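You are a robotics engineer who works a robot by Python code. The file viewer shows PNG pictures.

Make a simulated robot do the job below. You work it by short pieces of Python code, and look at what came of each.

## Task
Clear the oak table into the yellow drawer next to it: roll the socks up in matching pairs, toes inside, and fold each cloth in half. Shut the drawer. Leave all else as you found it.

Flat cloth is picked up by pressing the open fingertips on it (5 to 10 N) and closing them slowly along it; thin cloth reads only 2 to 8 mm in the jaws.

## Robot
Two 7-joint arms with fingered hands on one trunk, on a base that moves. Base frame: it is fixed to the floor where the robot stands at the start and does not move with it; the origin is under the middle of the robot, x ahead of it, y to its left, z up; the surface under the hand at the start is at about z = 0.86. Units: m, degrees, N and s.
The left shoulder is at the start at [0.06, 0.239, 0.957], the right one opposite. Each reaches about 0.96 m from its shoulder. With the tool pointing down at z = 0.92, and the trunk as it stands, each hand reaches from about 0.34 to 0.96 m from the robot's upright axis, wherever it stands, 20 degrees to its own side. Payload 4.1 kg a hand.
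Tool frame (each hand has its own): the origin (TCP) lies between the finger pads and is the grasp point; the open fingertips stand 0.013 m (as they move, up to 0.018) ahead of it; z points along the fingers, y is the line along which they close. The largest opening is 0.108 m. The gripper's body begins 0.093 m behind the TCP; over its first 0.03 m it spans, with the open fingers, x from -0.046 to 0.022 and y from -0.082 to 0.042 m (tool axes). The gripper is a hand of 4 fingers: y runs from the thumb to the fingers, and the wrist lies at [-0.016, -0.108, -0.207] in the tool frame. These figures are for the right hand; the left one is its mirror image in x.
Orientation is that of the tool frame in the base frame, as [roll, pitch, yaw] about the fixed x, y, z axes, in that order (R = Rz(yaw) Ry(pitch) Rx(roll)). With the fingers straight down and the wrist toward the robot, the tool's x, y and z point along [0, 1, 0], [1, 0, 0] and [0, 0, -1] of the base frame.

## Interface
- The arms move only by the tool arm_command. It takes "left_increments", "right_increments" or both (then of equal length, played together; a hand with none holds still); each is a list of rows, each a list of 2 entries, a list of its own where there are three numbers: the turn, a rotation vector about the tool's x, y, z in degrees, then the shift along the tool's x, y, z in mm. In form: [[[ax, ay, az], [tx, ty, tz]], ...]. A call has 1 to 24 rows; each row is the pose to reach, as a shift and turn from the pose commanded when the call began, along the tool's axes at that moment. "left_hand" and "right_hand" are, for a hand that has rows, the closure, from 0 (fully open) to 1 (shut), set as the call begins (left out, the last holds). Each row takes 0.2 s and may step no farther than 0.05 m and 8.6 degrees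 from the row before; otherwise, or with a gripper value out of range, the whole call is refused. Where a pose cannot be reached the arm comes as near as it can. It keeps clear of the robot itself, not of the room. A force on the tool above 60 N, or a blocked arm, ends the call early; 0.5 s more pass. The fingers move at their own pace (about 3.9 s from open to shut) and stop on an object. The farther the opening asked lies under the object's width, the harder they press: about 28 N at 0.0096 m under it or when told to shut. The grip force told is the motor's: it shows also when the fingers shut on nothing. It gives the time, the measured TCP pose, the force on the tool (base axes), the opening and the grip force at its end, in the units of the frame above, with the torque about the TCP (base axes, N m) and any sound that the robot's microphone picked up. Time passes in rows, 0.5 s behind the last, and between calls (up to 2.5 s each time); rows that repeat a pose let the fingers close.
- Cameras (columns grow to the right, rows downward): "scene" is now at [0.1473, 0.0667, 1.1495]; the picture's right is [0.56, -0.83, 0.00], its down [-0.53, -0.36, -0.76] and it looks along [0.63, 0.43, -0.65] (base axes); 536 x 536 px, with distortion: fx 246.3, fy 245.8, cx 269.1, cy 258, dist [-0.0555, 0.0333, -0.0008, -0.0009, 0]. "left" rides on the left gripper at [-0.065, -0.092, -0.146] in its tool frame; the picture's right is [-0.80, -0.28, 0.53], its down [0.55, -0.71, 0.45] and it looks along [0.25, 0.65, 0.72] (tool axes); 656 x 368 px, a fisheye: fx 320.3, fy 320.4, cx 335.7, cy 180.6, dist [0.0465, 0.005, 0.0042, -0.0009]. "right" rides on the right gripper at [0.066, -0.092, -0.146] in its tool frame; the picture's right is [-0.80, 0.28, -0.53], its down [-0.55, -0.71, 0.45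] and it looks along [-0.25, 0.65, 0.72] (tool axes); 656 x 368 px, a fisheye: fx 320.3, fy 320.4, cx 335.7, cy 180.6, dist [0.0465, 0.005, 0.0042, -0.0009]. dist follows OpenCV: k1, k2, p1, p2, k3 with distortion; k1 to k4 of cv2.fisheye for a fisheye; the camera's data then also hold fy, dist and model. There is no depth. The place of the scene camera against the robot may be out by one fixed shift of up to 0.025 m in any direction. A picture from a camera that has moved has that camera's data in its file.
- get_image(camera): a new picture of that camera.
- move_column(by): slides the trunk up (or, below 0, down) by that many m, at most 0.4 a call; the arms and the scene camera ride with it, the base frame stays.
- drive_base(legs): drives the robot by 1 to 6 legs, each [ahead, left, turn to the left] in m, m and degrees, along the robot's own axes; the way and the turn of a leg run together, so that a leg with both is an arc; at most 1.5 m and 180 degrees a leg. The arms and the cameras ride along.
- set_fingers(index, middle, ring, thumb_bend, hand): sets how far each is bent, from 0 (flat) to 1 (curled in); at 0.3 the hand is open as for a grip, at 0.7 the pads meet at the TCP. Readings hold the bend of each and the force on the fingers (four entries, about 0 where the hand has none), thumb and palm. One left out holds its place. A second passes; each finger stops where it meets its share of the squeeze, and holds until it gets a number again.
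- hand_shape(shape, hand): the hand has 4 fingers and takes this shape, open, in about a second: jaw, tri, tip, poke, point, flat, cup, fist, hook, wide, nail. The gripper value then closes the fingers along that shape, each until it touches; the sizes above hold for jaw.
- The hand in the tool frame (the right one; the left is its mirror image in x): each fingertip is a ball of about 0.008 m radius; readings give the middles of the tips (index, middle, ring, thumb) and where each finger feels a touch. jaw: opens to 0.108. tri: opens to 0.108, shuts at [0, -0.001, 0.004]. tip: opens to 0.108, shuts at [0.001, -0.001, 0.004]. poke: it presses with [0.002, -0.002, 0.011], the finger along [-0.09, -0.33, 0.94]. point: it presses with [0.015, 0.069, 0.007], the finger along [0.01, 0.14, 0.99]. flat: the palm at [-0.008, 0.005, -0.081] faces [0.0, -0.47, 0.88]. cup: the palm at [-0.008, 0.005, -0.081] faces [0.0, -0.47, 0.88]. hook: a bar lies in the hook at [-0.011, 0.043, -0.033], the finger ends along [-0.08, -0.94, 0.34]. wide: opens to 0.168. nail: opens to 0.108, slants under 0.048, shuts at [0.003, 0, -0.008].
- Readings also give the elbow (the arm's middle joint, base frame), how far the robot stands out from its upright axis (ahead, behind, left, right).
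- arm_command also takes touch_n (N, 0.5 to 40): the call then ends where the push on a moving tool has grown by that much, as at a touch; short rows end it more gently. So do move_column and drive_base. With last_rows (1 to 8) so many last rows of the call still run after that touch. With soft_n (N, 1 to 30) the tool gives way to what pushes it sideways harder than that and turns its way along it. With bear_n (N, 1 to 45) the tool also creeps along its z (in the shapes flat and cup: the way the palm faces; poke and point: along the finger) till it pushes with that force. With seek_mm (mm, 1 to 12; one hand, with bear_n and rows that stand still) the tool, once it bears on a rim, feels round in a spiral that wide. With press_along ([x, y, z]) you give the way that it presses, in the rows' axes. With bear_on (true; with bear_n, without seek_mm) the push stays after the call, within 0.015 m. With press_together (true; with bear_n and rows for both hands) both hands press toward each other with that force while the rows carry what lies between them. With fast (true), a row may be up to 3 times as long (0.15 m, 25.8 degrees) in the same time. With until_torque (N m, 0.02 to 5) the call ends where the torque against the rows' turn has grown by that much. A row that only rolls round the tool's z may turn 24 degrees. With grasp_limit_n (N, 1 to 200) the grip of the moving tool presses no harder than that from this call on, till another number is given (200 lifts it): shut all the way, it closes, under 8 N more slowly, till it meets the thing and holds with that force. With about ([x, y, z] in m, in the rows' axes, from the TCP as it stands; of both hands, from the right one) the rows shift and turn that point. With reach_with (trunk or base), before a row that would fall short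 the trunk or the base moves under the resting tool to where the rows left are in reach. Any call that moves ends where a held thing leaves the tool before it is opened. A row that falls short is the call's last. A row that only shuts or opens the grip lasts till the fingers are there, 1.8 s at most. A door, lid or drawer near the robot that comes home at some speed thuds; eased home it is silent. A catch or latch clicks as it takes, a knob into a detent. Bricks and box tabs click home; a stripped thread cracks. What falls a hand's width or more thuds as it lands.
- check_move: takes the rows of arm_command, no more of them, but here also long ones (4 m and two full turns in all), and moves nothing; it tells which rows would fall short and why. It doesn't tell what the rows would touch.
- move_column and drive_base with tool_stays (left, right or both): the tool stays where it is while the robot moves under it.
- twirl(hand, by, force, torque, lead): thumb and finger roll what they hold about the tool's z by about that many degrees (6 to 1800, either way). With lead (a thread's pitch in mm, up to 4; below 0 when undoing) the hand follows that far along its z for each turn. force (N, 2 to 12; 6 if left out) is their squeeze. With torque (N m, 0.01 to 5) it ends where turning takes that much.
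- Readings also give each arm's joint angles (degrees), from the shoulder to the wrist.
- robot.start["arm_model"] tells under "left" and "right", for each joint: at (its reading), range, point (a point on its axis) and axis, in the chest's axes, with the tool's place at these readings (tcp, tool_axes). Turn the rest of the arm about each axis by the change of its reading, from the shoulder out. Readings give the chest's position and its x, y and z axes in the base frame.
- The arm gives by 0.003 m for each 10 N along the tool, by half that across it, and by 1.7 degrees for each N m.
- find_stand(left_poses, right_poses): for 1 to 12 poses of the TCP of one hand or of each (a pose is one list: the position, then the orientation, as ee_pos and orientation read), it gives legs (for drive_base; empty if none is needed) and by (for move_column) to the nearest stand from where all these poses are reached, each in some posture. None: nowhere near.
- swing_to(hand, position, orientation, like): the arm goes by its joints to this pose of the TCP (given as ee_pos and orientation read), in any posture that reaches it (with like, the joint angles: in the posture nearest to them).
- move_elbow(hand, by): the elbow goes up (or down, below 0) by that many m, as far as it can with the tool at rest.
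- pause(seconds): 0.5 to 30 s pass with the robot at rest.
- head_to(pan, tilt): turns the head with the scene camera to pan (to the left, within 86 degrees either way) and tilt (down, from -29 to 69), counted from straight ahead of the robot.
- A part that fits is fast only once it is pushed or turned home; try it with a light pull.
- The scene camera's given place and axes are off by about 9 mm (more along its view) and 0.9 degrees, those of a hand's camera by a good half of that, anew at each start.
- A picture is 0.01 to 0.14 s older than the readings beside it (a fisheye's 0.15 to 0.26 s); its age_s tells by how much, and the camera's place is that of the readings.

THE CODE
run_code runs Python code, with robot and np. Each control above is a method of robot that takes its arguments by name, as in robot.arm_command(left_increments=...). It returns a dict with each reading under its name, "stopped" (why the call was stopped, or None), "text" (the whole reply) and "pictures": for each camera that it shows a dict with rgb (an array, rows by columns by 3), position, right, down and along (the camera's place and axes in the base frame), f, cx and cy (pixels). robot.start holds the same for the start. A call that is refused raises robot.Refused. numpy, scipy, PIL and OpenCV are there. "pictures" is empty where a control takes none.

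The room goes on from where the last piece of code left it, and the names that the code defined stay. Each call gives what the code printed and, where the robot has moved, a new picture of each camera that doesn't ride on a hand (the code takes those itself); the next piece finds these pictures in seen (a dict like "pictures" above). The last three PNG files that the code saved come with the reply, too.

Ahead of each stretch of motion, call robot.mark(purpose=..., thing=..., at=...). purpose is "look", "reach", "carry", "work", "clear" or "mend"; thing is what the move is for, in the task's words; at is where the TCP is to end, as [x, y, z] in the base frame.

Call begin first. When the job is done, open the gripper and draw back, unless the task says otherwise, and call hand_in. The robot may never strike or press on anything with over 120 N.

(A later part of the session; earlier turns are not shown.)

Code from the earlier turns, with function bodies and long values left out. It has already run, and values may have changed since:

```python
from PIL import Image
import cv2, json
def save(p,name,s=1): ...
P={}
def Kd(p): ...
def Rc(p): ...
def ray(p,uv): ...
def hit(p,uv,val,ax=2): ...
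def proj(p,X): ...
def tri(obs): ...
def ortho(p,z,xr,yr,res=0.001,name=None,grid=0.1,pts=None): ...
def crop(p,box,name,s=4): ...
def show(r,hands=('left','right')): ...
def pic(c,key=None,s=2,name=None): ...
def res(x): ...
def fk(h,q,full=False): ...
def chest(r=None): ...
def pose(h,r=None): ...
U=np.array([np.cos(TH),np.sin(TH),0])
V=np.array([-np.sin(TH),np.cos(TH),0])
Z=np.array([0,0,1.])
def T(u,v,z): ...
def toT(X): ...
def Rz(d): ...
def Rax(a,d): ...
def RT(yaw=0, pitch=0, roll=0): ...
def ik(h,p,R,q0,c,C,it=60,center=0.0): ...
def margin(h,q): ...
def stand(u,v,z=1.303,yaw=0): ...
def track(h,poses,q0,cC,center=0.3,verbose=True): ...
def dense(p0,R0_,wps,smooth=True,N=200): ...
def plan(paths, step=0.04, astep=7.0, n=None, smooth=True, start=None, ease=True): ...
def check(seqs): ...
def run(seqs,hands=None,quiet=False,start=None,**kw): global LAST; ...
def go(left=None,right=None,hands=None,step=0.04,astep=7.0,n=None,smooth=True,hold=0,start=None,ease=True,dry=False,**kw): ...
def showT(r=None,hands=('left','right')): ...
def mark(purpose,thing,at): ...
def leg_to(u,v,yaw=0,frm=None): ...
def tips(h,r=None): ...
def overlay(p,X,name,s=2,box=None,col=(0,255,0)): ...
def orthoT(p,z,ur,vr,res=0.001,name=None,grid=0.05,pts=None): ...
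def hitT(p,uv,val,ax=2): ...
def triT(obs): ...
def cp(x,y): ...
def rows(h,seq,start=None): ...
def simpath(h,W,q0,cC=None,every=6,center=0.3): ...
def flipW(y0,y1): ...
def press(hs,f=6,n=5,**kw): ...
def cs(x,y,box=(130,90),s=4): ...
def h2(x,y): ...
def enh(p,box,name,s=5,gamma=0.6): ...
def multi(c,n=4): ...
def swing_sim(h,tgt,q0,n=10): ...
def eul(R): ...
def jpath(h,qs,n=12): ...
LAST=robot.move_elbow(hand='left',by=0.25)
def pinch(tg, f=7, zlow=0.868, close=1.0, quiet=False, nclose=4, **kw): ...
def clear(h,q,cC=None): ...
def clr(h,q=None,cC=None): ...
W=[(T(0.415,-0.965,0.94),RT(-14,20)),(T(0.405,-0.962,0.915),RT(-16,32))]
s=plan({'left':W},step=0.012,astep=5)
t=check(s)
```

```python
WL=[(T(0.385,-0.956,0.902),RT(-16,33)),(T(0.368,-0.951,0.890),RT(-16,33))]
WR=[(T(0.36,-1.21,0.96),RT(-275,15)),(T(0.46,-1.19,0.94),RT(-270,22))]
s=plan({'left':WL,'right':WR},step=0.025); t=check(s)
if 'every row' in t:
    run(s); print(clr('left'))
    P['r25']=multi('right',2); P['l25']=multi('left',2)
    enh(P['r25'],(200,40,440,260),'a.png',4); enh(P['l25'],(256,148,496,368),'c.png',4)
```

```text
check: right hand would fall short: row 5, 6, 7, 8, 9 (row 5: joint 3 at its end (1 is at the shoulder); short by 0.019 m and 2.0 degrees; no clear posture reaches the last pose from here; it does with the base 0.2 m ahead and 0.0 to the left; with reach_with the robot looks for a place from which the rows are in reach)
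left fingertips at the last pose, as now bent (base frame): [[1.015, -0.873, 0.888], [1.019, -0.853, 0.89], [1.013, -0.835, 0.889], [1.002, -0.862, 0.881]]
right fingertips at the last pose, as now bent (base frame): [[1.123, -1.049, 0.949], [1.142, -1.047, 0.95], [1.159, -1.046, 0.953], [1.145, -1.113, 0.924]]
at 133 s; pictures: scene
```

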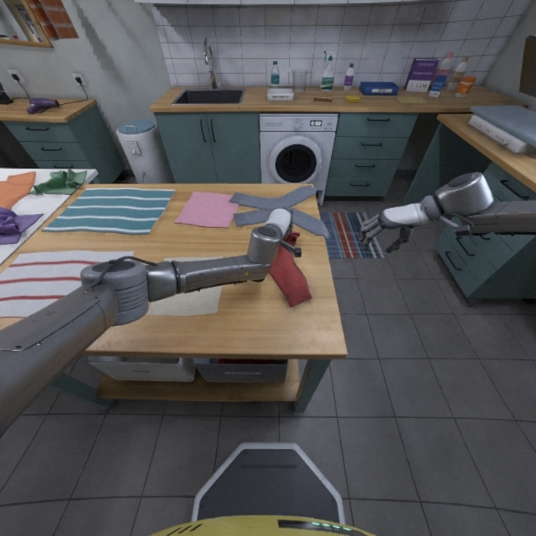

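```python
WR=[(T(0.31,-1.20,0.965),RT(-290,15)),(T(0.37,-1.18,0.94),RT(-303,22))]
s=plan({'left':WL,'right':WR},step=0.02); t=check(s)
if 'every row' in t:
    run(s); print(clr('left'))
    P['r25']=multi('right',2); P['l25']=multi('left',2)
    enh(P['r25'],(160,20,420,240),'a.png',4); enh(P['l25'],(256,148,496,368),'c.png',4)
```

```text
check: every row is in reach
left fingertips at the last pose, as now bent (base frame): [[1.015, -0.873, 0.888], [1.019, -0.853, 0.89], [1.013, -0.835, 0.889], [1.002, -0.862, 0.881]]
right fingertips at the last pose, as now bent (base frame): [[1.052, -1.051, 0.949], [1.069, -1.059, 0.95], [1.084, -1.067, 0.953], [1.036, -1.117, 0.924]]
t 136.0 stopped: None base uv [-0.3967 -0.8949] hd 8.9 chest z 1.3012
  left uvz [ 0.3676 -0.9515  0.8903] [147.2, 0.1, 83.3] F [-0.7 -0.1  2.3] gap 0.0 grip 28.6 ff [0.1, 0.0, 0.1, 0.0, 0.0, 0.0]
     q [51.7, 20.3, -79.3, 70.4, -23.9, -44.9, 100.8] elbow [-0.   -0.6   1.08] bend [0.67, 0.7, 0.72, 0.7]
  right uvz [ 0.3693 -1.1795  0.9406] [158.0, -0.1, 156.0] F [-0.6  1.1 -0.3] gap 0.0544 grip 0.0 ff [0.0, 0.0, 0.0, 0.1, 0.0, 0.0]
     q [62.4, 55.5, -95.3, 59.1, 6.0, 36.5, 70.1] elbow [-0.03 -1.38  1.23] bend [0.5, 0.5, 0.5, 0.5]
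  extra: ["left joints allow a turn about the tool's z of: [130.0, -110.0]", "right joints allow a turn about the tool's z of: [200.0, -30.0]", 'stops so far: 1, the hardest at 91 N']
elbow [ 0.   -0.61  1.08] fore [ 0.16 -0.86  0.95] cap [ 0.14 -0.85  0.91] j7 [ 0.17 -0.88  1.01] cam [ 0.2  -0.97  0.96]
at 136 s; pictures: scene, a.png, c.png
```

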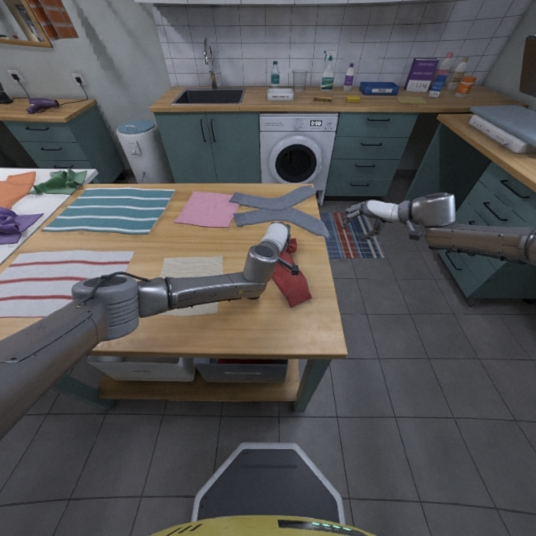

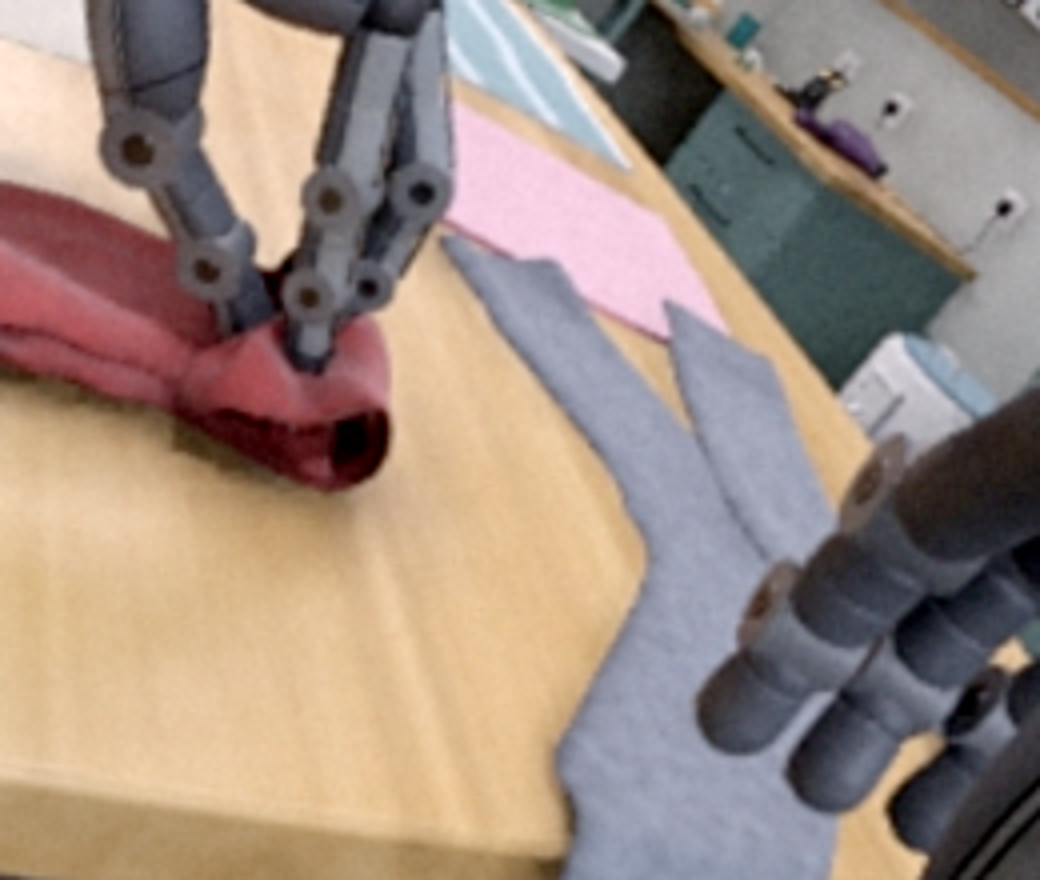

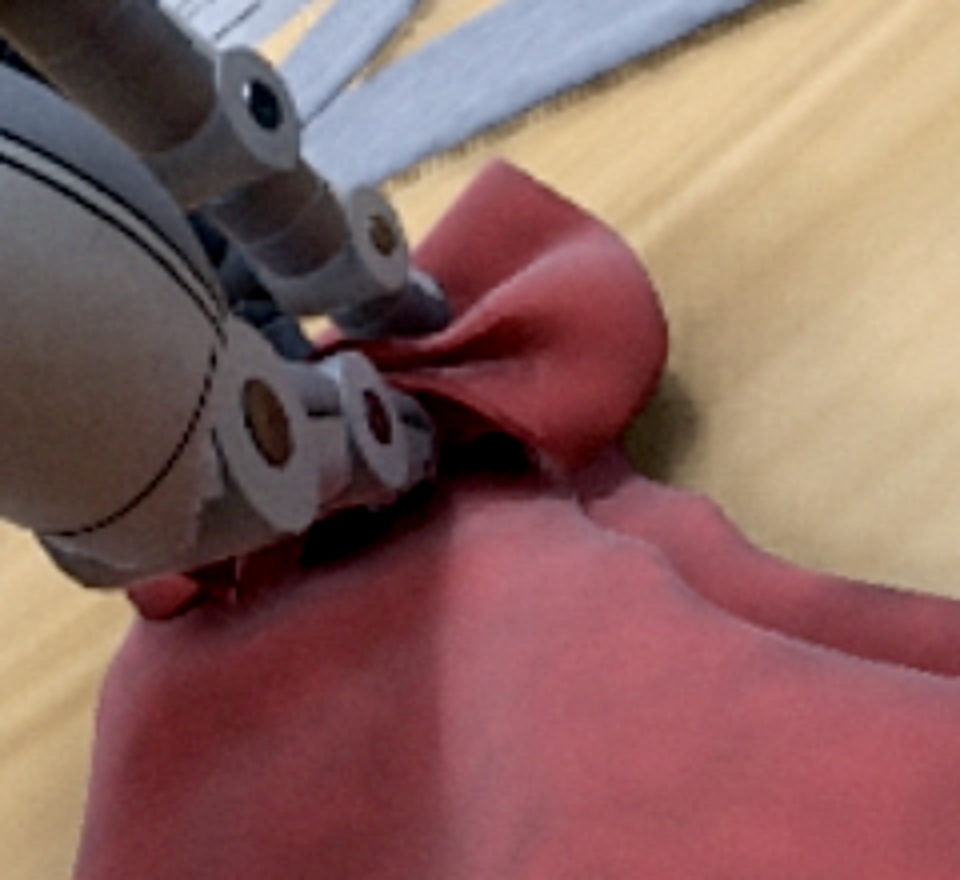

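```python
def side(p,c,head,name,half=0.09,zr=(0.845,0.95),res=0.0002,gam=0.6):
    # view rectified on the vertical plane through c (table uv) along heading head (deg from +u); right = +heading
    d=np.cos(np.radians(head))*U+np.sin(np.radians(head))*V
    a=np.arange(-half,half,res); zs=np.arange(zr[1],zr[0],-res); A,Zs=np.meshgrid(a,zs)
    X=T(c[0],c[1],0)+A.reshape(-1,1)*d+Zs.reshape(-1,1)*Z; uv=proj(p,X).astype(np.float32)
    im=cv2.remap(p['rgb'],uv[:,0].reshape(A.shape),uv[:,1].reshape(A.shape),cv2.INTER_CUBIC)
    im=np.ascontiguousarray((255*np.clip(((im/255.)**gam-0.15)/0.7,0,1)).astype(np.uint8)); ov=im.copy()
    for g in np.arange(-0.2,0.2,0.02):
        x=int(round((g+half)/res)); cv2.line(ov,(x,0),(x,im.shape[0]),(0,255,255),1)
    for g in np.arange(0.86,1.0,0.02):
        y=int(round((zr[1]-g)/res)); cv2.line(ov,(0,y),(im.shape[1],y),(0,255,255),1)
    im=cv2.addWeighted(ov,0.3,im,0.7,0)
    for g in np.arange(-0.2,0.2,0.02): cv2.putText(im,'%.2f'%(c[0]+g*np.cos(np.radians(head))),(int((g+half)/res)+2,12),0,0.4,(0,100,0),1)
    for g in np.arange(0.86,1.0,0.02): cv2.putText(im,'%.2f'%g,(2,int((zr[1]-g)/res)-2),0,0.4,(0,100,0),1)
    if name: Image.fromarray(im).save(name)
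    return im
mark("work","red socks",T(0.385,-0.955,0.915))
go(left=[(T(0.365,-0.951,0.897),RT(-16,28))],hands={'left':0.75},n=2,quiet=True)
go(left=[(T(0.365,-0.951,0.92),RT(-14,15)),(T(0.385,-0.953,0.925),RT(-12,-12))],hands={'left':0.5},step=0.012); print(clr('left'))
P['r26']=multi('right',2); P['l26']=multi('left',2)
Image.fromarray(np.vstack([side(P['r25'],(0.36,-1.0),-14,None),side(P['r26'],(0.36,-1.0),-14,None)])).save('a.png'); enh(P['l26'],(256,148,496,368),'c.png',4)
```

```text
t 139.0 stopped: None base uv [-0.3967 -0.8949] hd 8.9 chest z 1.3016
  left uvz [ 0.3858 -0.9535  0.9255] [-168.0, 0.4, 87.1] F [0.1 0.8 0.2] gap 0.052 grip 0.0 ff [0.1, 0.1, 0.0, 0.0, 0.0, 0.0]
     q [75.8, 11.8, -79.5, 53.2, 61.1, -59.0, 52.1] elbow [ 0.06 -0.7   1.22] bend [0.5, 0.5, 0.5, 0.51]
  extra: ["left joints allow a turn about the tool's z of: [30.0, -30.0]", 'stops so far: 1, the hardest at 91 N']
elbow [ 0.07 -0.71  1.21] fore [ 0.27 -0.95  1.13] cap [ 0.23 -0.98  1.12] j7 [ 0.32 -0.93  1.15] cam [ 0.31 -1.01  1.09]
at 139 s; pictures: scene, a.png, c.png
```

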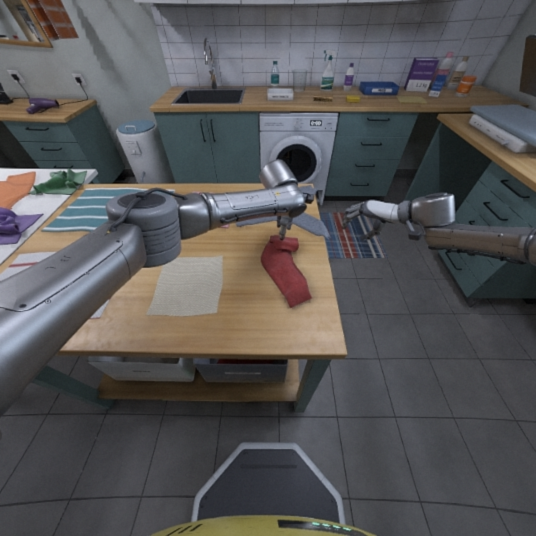

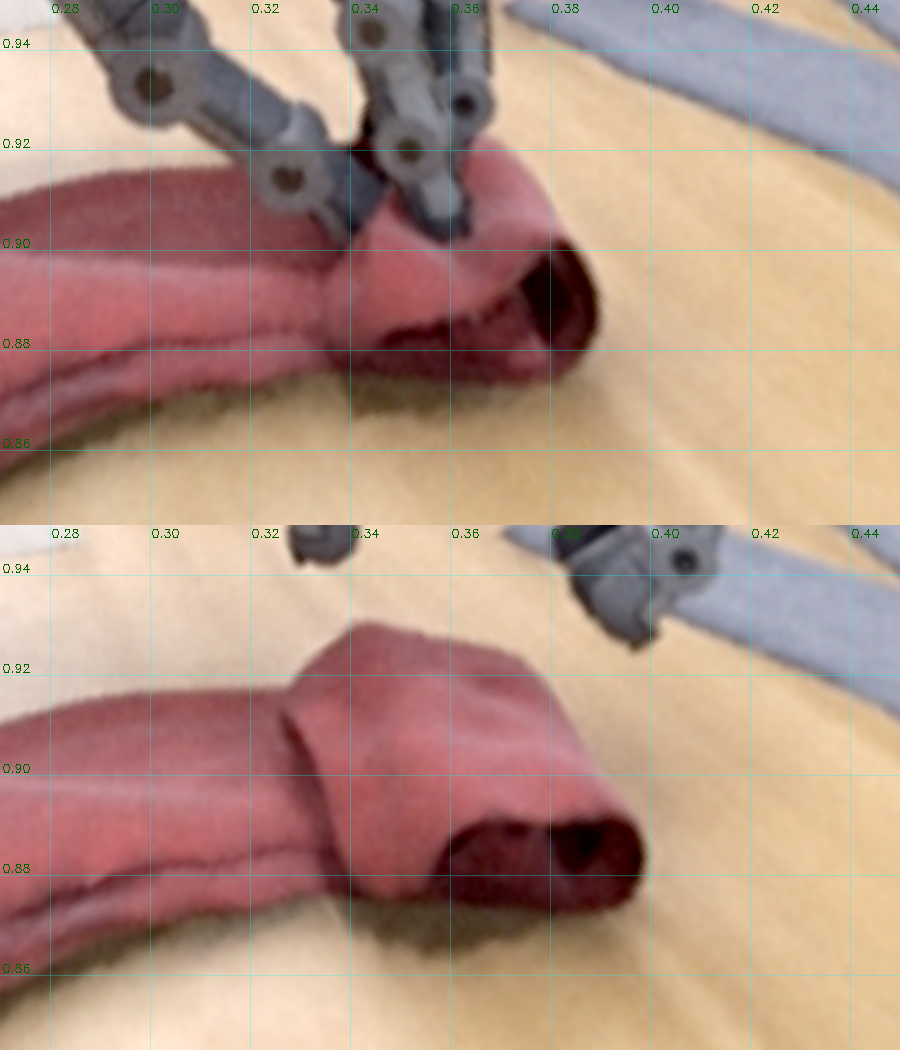

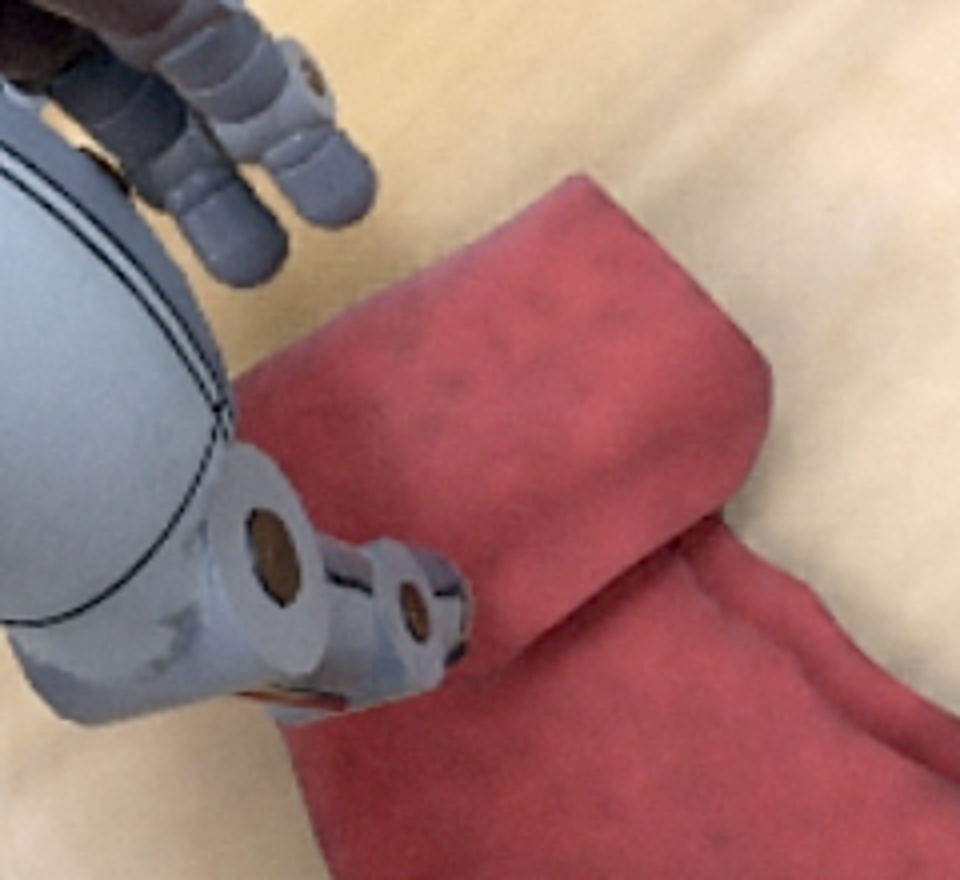

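```python
P['s26']=multi('scene',3)
def tops(keys,z,ur,vr,name,res=0.0006,gam=0.7,pts=None):
    o=[orthoT(P[k],z,ur,vr,res,grid=0.02,pts=pts) for k in keys]
    Image.fromarray((255*(np.hstack(o)/255.)**gam).astype(np.uint8)).save(name)
tops(['s26','l26'],0.872,(0.08,0.46),(-1.08,-0.82),'o.png',0.0005)
c4=lambda x,y:[256+(x+.5)/4-.5,148+(y+.5)/4-.5]
print(hitT(P['l26'],[c4(580,178),c4(240,380),c4(770,370),c4(720,512),c4(500,665)],0.872))
```

```text
[[ 0.4043 -1.0003  0.872 ]
 [ 0.4225 -0.9253  0.872 ]
 [ 0.3552 -1.0016  0.872 ]
 [ 0.3432 -0.9798  0.872 ]
 [ 0.3477 -0.9337  0.872 ]]
at 139 s; pictures: o.png
```

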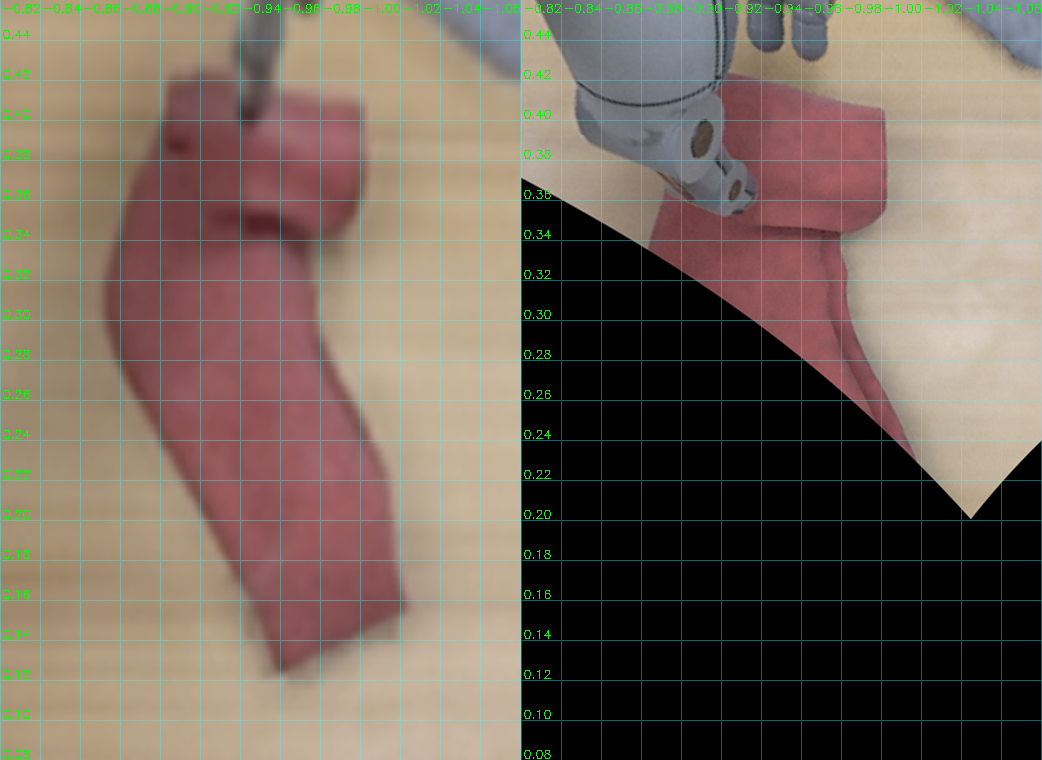

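```python
g=T(0.401,-0.953,0.879); Rg=RT(-12,-6)
mark("work","red socks",g)
go(left=[(g+0.02*Z+0.002*U,Rg)],hands={'left':0.6},step=0.015,quiet=True)
pinch({'left':(g,Rg)},f=4,grasp_limit_n=10)
print(LAST['left_fingertips'])
P['r27']=multi('right',2); P['l27']=multi('left',2)
side(P['r27'],(0.37,-0.985),-14,'a.png'); enh(P['l27'],(256,148,496,368),'c.png',3)
```

```text
touch [array([ 0.402 , -0.953 ,  0.8775])] stopped
press [(np.float64(0.8775), 3.6)]
t 146.5 stopped: None base uv [-0.3967 -0.8949] hd 8.9 chest z 1.3018
  left uvz [ 0.4016 -0.953   0.8788] [-173.9, 0.0, 87.1] F [-0.9  1.3  4.8] gap 0.0008 grip 9.8 ff [0.1, 0.0, 0.1, 0.1, 0.0, 0.1]
     q [72.3, 8.7, -83.3, 46.9, 54.5, -49.5, 55.0] elbow [ 0.05 -0.72  1.18] bend [0.7, 0.71, 0.71, 0.63]
  extra: ['left_mean force: [-1.42, -0.21, 4.61]', 'right_mean force: [-1.37, 0.51, -1.41]', "left joints allow a turn about the tool's z of: [20.0, -30.0]", 'stops so far: 1, the hardest at 91 N']
[[-0.0093, 0.0006, 0.0045], [0.0109, 0.0036, 0.0048], [0.0276, 0.0012, 0.0005], [0.0018, -0.0191, 0.0026]]
at 146 s; pictures: scene, a.png, c.png
```

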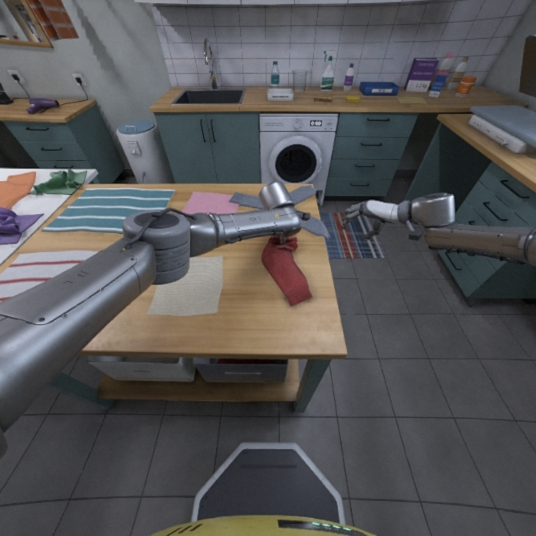

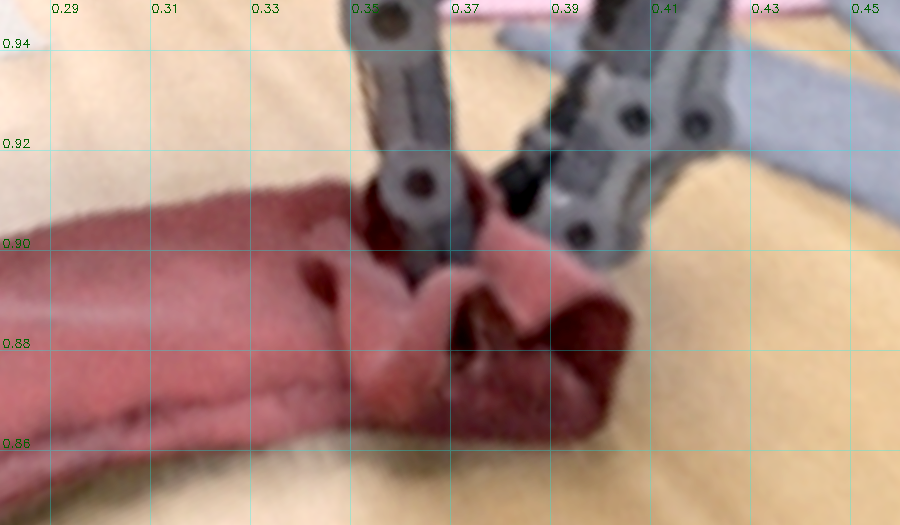

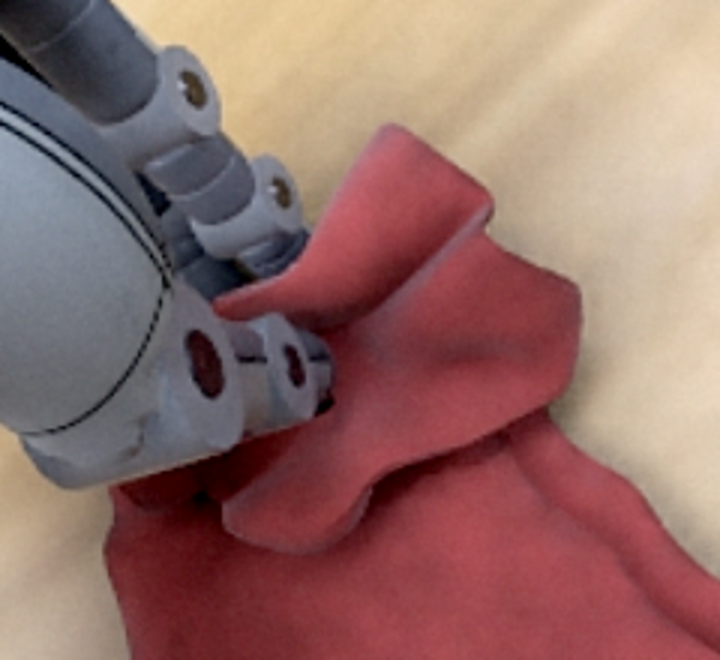

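```python
mark("work","red socks",T(0.332,-0.94,0.90))
W=[(T(0.395,-0.951,0.903),RT(-12,5)),(T(0.368,-0.946,0.917),RT(-8,20))]
s=plan({'left':W},step=0.01,astep=5); run(s,quiet=True)
P['r28']=multi('right',1); a1=side(P['r28'],(0.35,-0.985),-10,None)
W=[(T(0.345,-0.943,0.912),RT(-5,28)),(T(0.332,-0.941,0.90),RT(-3,32))]
s=plan({'left':W},step=0.01,astep=5); run(s); print(clr('left'))
P['r29']=multi('right',2); P['l29']=multi('left',2)
Image.fromarray(np.vstack([a1,side(P['r29'],(0.35,-0.985),-10,None)])).save('a.png'); enh(P['l29'],(256,148,496,368),'c.png',3)
```

```text
t 149.8 stopped: None base uv [-0.3967 -0.8949] hd 8.9 chest z 1.3021
  left uvz [ 0.3314 -0.9405  0.9001] [148.0, 0.2, 95.9] F [ 0.3 -1.2  0.3] gap 0.0011 grip 10.0 ff [0.0, 0.0, 0.1, 0.0, 0.0, 0.0]
     q [54.0, 20.2, -85.4, 79.9, -17.0, -67.4, 104.9] elbow [ 0.01 -0.61  1.09] bend [0.7, 0.71, 0.71, 0.63]
  extra: ["left joints allow a turn about the tool's z of: [240.0, -110.0]", 'stops so far: 1, the hardest at 91 N']
elbow [ 0.01 -0.61  1.09] fore [ 0.11 -0.9   0.96] cap [ 0.09 -0.88  0.92] j7 [ 0.13 -0.91  1.02] cam [ 0.17 -1.    0.98]
at 150 s; pictures: scene, a.png, c.png
```

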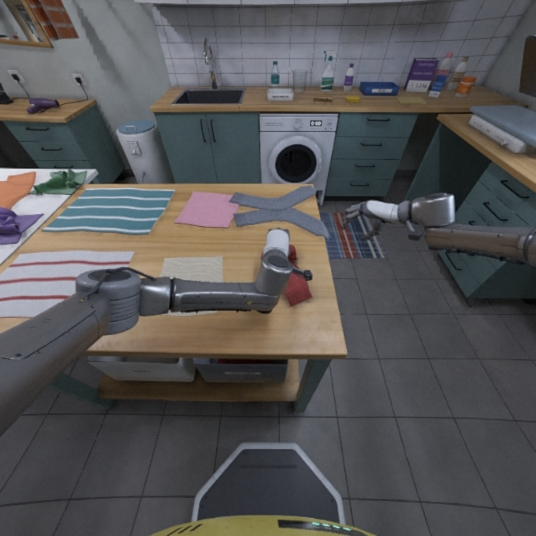

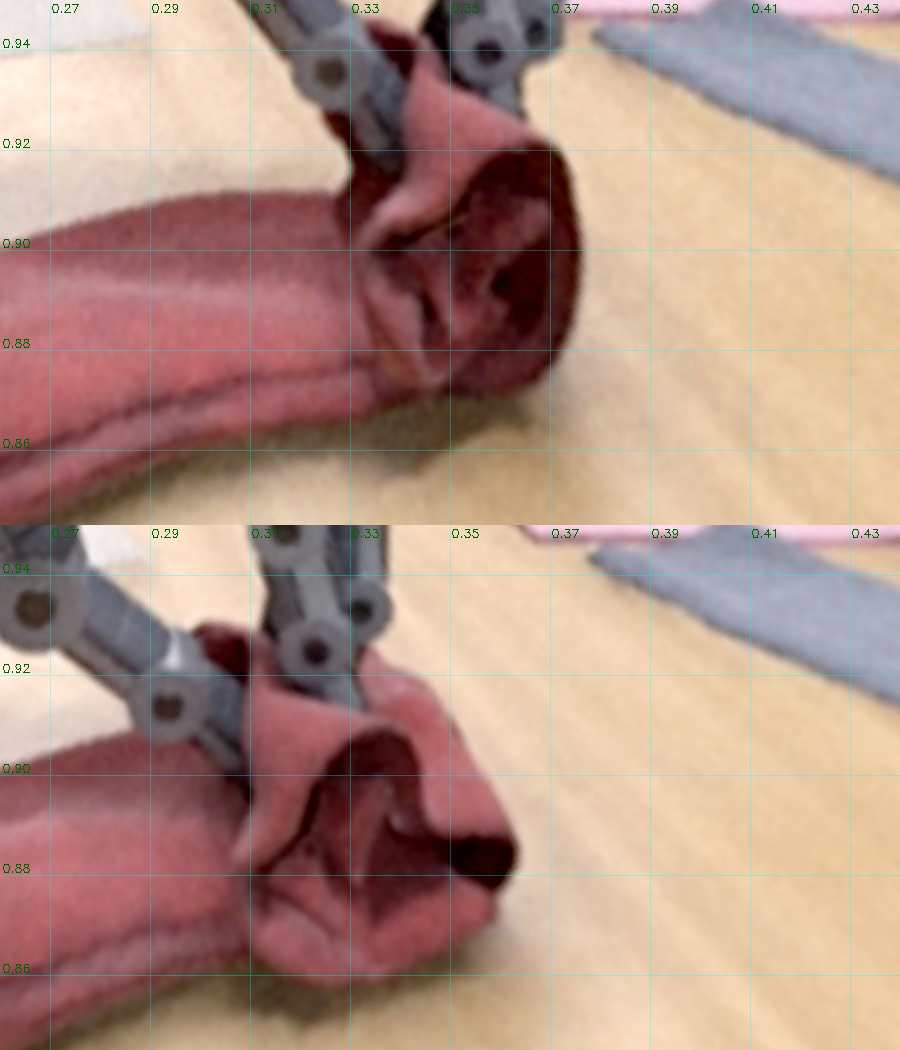

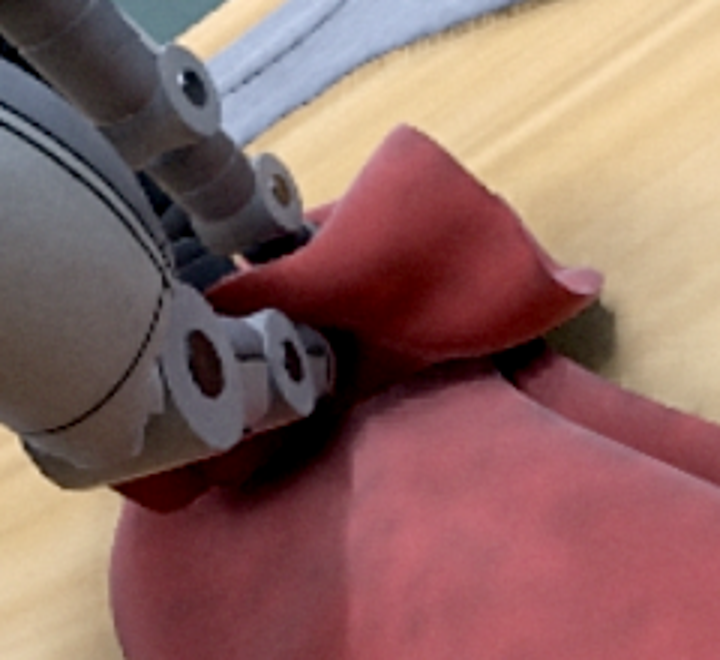

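```python
go(left=[(T(0.322,-0.941,0.904),RT(-3,28))],hands={'left':0.75},n=2,quiet=True)
go(left=[(T(0.312,-0.941,0.93),RT(-2,15)),(T(0.335,-0.943,0.935),RT(0,-6))],hands={'left':0.55},step=0.012); print(clr('left'))
P['r30']=multi('right',2); P['l30']=multi('left',2); P['s30']=multi('scene',3)
side(P['r30'],(0.32,-0.985),-5,'a.png'); tops(['s30','l30'],0.875,(0.08,0.42),(-1.08,-0.82),'o.png',0.0005)
```

```text
t 153.1 stopped: None base uv [-0.3967 -0.8949] hd 8.9 chest z 1.302
  left uvz [ 0.3349 -0.9436  0.9348] [-173.7, 0.2, 99.1] F [-0.6  0.3  0.4] gap 0.0479 grip 0.2 ff [0.0, 0.0, 0.0, 0.1, 0.1, 0.0]
     q [66.5, 18.2, -72.3, 76.8, 38.6, -74.3, 76.1] elbow [ 0.05 -0.64  1.17] bend [0.52, 0.52, 0.52, 0.52]
  extra: ["left joints allow a turn about the tool's z of: [90.0, -60.0]", 'stops so far: 1, the hardest at 91 N']
elbow [ 0.05 -0.65  1.17] fore [ 0.19 -0.94  1.12] cap [ 0.16 -0.96  1.1 ] j7 [ 0.25 -0.93  1.15] cam [ 0.26 -1.01  1.09]
at 153 s; pictures: scene, a.png, o.png
```

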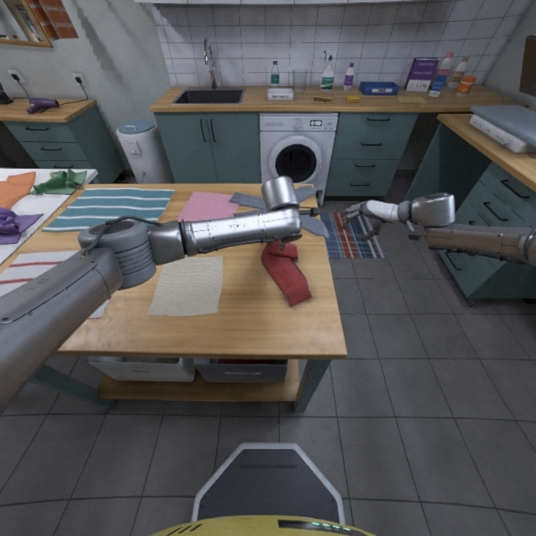

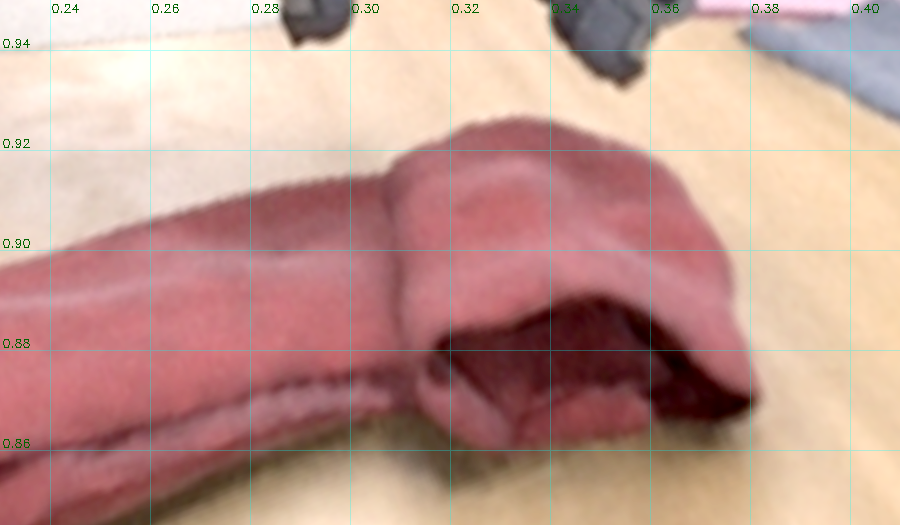

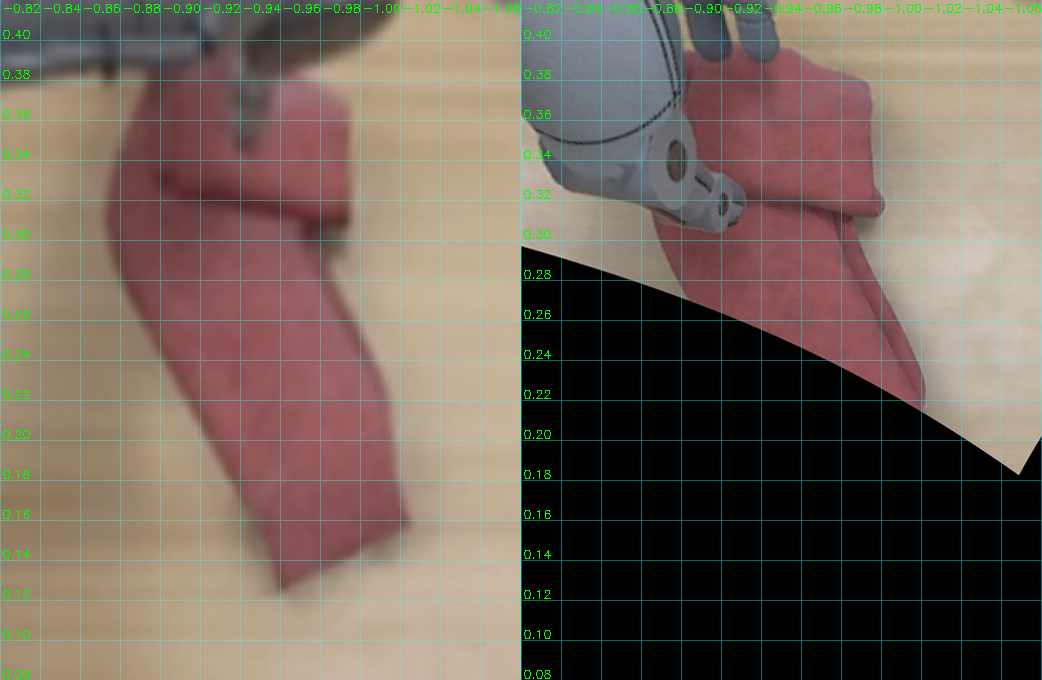

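```python
def flip(h,g,yaw0,e,yaw1,top=0.925,zend=0.902,p1=32,c0=0.58,f=4,look=None,zt=0.880):
    # g: pinch place (u,v); e: end place (u,v)
    G=T(g[0],g[1],zt); Rg=RT(yaw0,-6); mark("work",THING,T(e[0],e[1],zend))
    go(**{h:[(G+0.035*Z,Rg),(G+0.012*Z,Rg)]},hands={h:c0},step=0.02,quiet=True)
    pinch({h:(G,Rg)},f=f,quiet=True)
    print('gap',LAST[h+'_finger_gap'],'tips y',[t[1] for t in LAST[h+'_fingertips']])
    if look: look('pinch')
    g=np.array(g); e=np.array(e); P_=lambda t,z:T(*(g+(e-g)*t),z); Y=lambda t:yaw0+(yaw1-yaw0)*t
    W=[(P_(0.1,0.905),RT(Y(0.1),4)),(P_(0.42,top),RT(Y(0.45),17)),(P_(0.78,top-0.008),RT(Y(0.85),p1-4)),(P_(1,zend),RT(yaw1,p1))]
    s=plan({h:W},step=0.013,astep=5); run(s); print(clr(h))
THING="red socks"; IM=[]
def look(tag,c=(0.33,-0.985),head=0): 
    P['r_'+tag]=multi('right',1); IM.append(side(P['r_'+tag],c,head,None,half=0.11,res=0.00025))
flip('left',(0.378,-0.945),-8,(0.272,-0.943),12,look=look)
look('end'); Image.fromarray(np.vstack(IM)).save('a.png'); P['l31']=multi('left',2); enh(P['l31'],(256,148,496,368),'c.png',3)
```

```text
touch [array([ 0.3786, -0.9452,  0.8808])] stopped
press [(np.float64(0.8808), 2.9)]
gap 0.0 tips y [-0.001, 0.0032, 0.0011, -0.0174]
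t 164.2 stopped: None base uv [-0.3967 -0.8949] hd 8.9 chest z 1.3026
  left uvz [ 0.2717 -0.9432  0.9004] [147.9, -0.3, 111.1] F [ 0.1 -0.3  0.7] gap 0.0 grip 9.4 ff [0.1, 0.0, 0.1, 0.0, 0.0, 0.0]
     q [50.4, 13.3, -84.5, 83.5, -16.9, -91.0, 105.8] elbow [-0.01 -0.65  1.06] bend [0.71, 0.71, 0.72, 0.66]
  extra: ["left joints allow a turn about the tool's z of: [230.0, -80.0]", 'stops so far: 1, the hardest at 91 N']
elbow [-0.01 -0.65  1.06] fore [ 0.04 -0.96  0.96] cap [ 0.03 -0.95  0.92] j7 [ 0.07 -0.97  1.02] cam [ 0.13 -1.04  0.98]
at 165 s; pictures: scene, a.png, c.png
```

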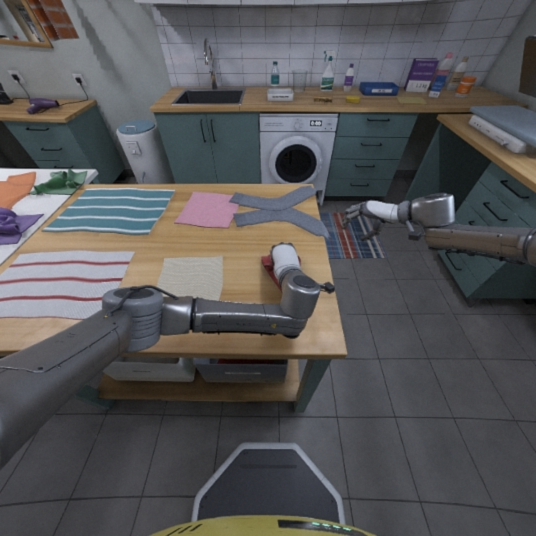

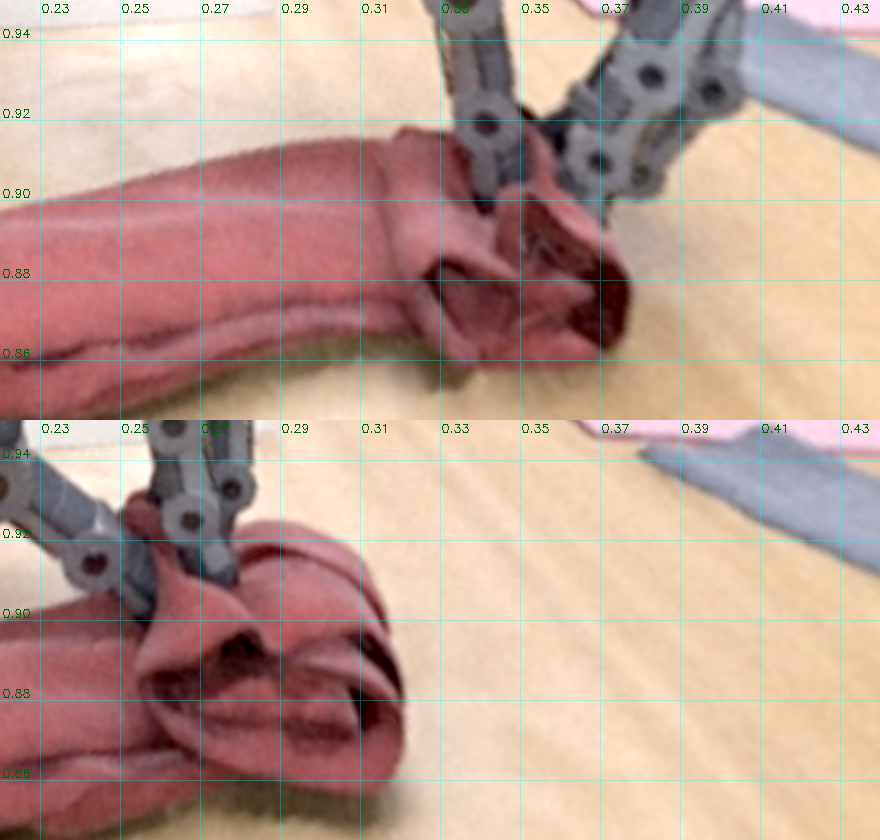

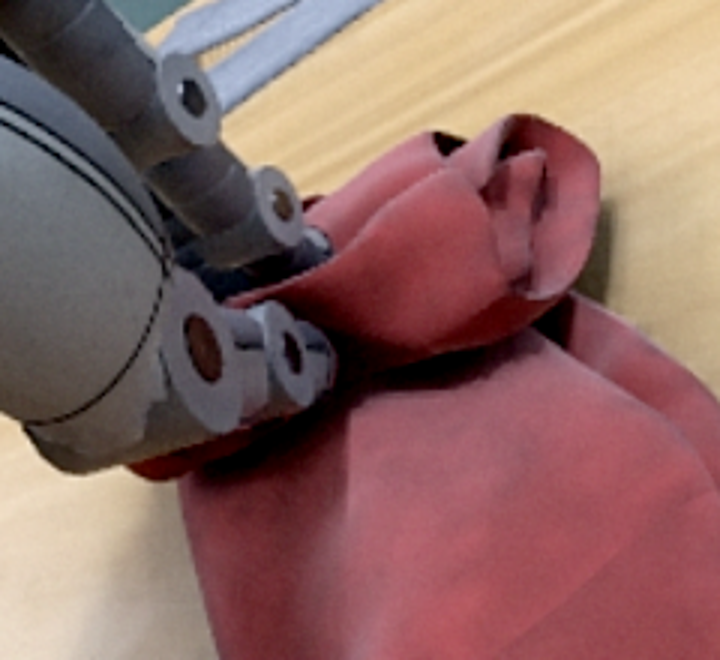

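```python
def release(h,e,yaw,z=0.902,back=0.02,yaw2=None,p1=32):
    d=np.array([np.cos(np.radians(yaw)),np.sin(np.radians(yaw))]); e=np.array(e); yaw2=yaw if yaw2 is None else yaw2
    go(**{h:[(T(*(e-0.012*d),z+0.003),RT(yaw,p1-4))]},hands={h:0.75},n=2,quiet=True)
    go(**{h:[(T(*(e-0.022*d),z+0.03),RT(yaw,15)),(T(*(e+back*d),z+0.035),RT(yaw2,-6))]},hands={h:0.55},step=0.014,quiet=True)
release('left',(0.272,-0.943),12,back=0.015)
P['r32']=multi('right',2); P['l32']=multi('left',2); P['s32']=multi('scene',3)
side(P['r32'],(0.27,-0.99),10,'a.png'); tops(['s32','l32'],0.878,(0.06,0.38),(-1.08,-0.82),'o.png',0.0005)
```

```text
at 168 s; pictures: scene, a.png, o.png
```

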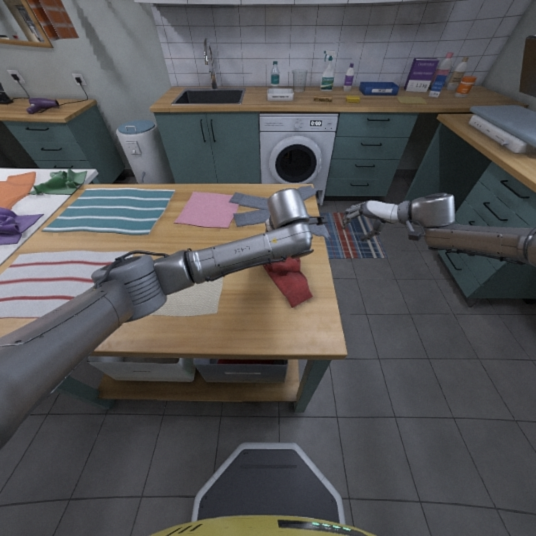

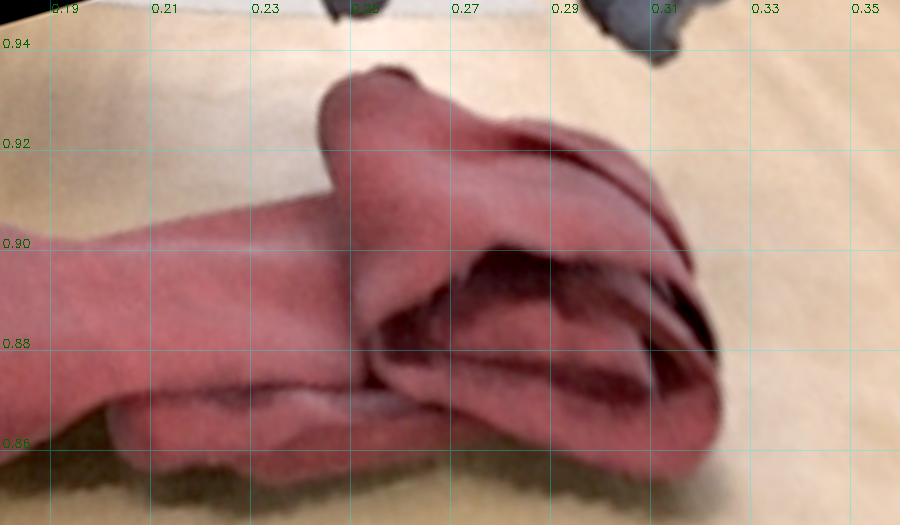

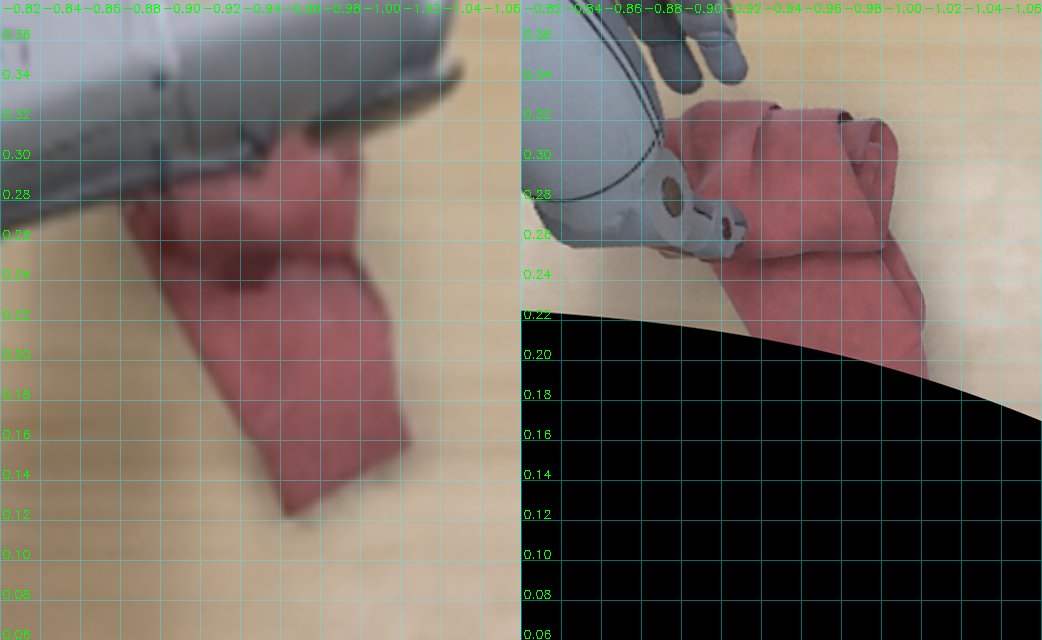

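```python
IM=[]
def look(tag,c=(0.25,-0.995),head=10): 
    P['r_'+tag]=multi('right',1); IM.append(side(P['r_'+tag],c,head,None,half=0.12,res=0.00025))
s=go(left=[(T(0.309,-0.942,0.88),RT(2,-6)),(T(0.265,-0.947,0.93),RT(10,17)),(T(0.205,-0.955,0.905),RT(20,32))],dry=True)
flip('left',(0.309,-0.942),2,(0.205,-0.955),20,top=0.93,zend=0.905,look=look)
look('end'); Image.fromarray(np.vstack(IM)).save('a.png'); P['l33']=multi('left',2); enh(P['l33'],(256,148,496,368),'c.png',3)
```

```text
rows 8
check: every row is in reach
left fingertips at the last pose, as now bent (base frame): [[0.878, -0.884, 0.918], [0.87, -0.867, 0.918], [0.86, -0.852, 0.922], [0.825, -0.9, 0.885]]
touch [array([ 0.3096, -0.9418,  0.8832])] stopped
press [(np.float64(0.8833), 4.1)]
gap 0.0015 tips y [0.001, 0.0028, 0.0012, -0.0204]
t 177.8 stopped: None base uv [-0.3967 -0.8949] hd 8.9 chest z 1.3027
  left uvz [ 0.2052 -0.9548  0.9022] [147.7, 0.0, 118.8] F [ 0.2 -0.   1.2] gap 0.0008 grip 9.7 ff [0.1, 0.0, 0.0, 0.1, 0.0, 0.1]
     q [44.7, 7.6, -83.1, 86.6, -22.1, -105.0, 104.8] elbow [-0.05 -0.67  1.03] bend [0.71, 0.7, 0.71, 0.62]
  extra: ["left joints allow a turn about the tool's z of: [140.0, -40.0]", 'stops so far: 1, the hardest at 91 N']
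elbow [-0.04 -0.68  1.03] fore [-0.02 -1.    0.96] cap [-0.04 -1.    0.92] j7 [ 0.01 -1.01  1.02] cam [ 0.08 -1.07  0.98]
at 180 s; pictures: scene, a.png, c.png
```

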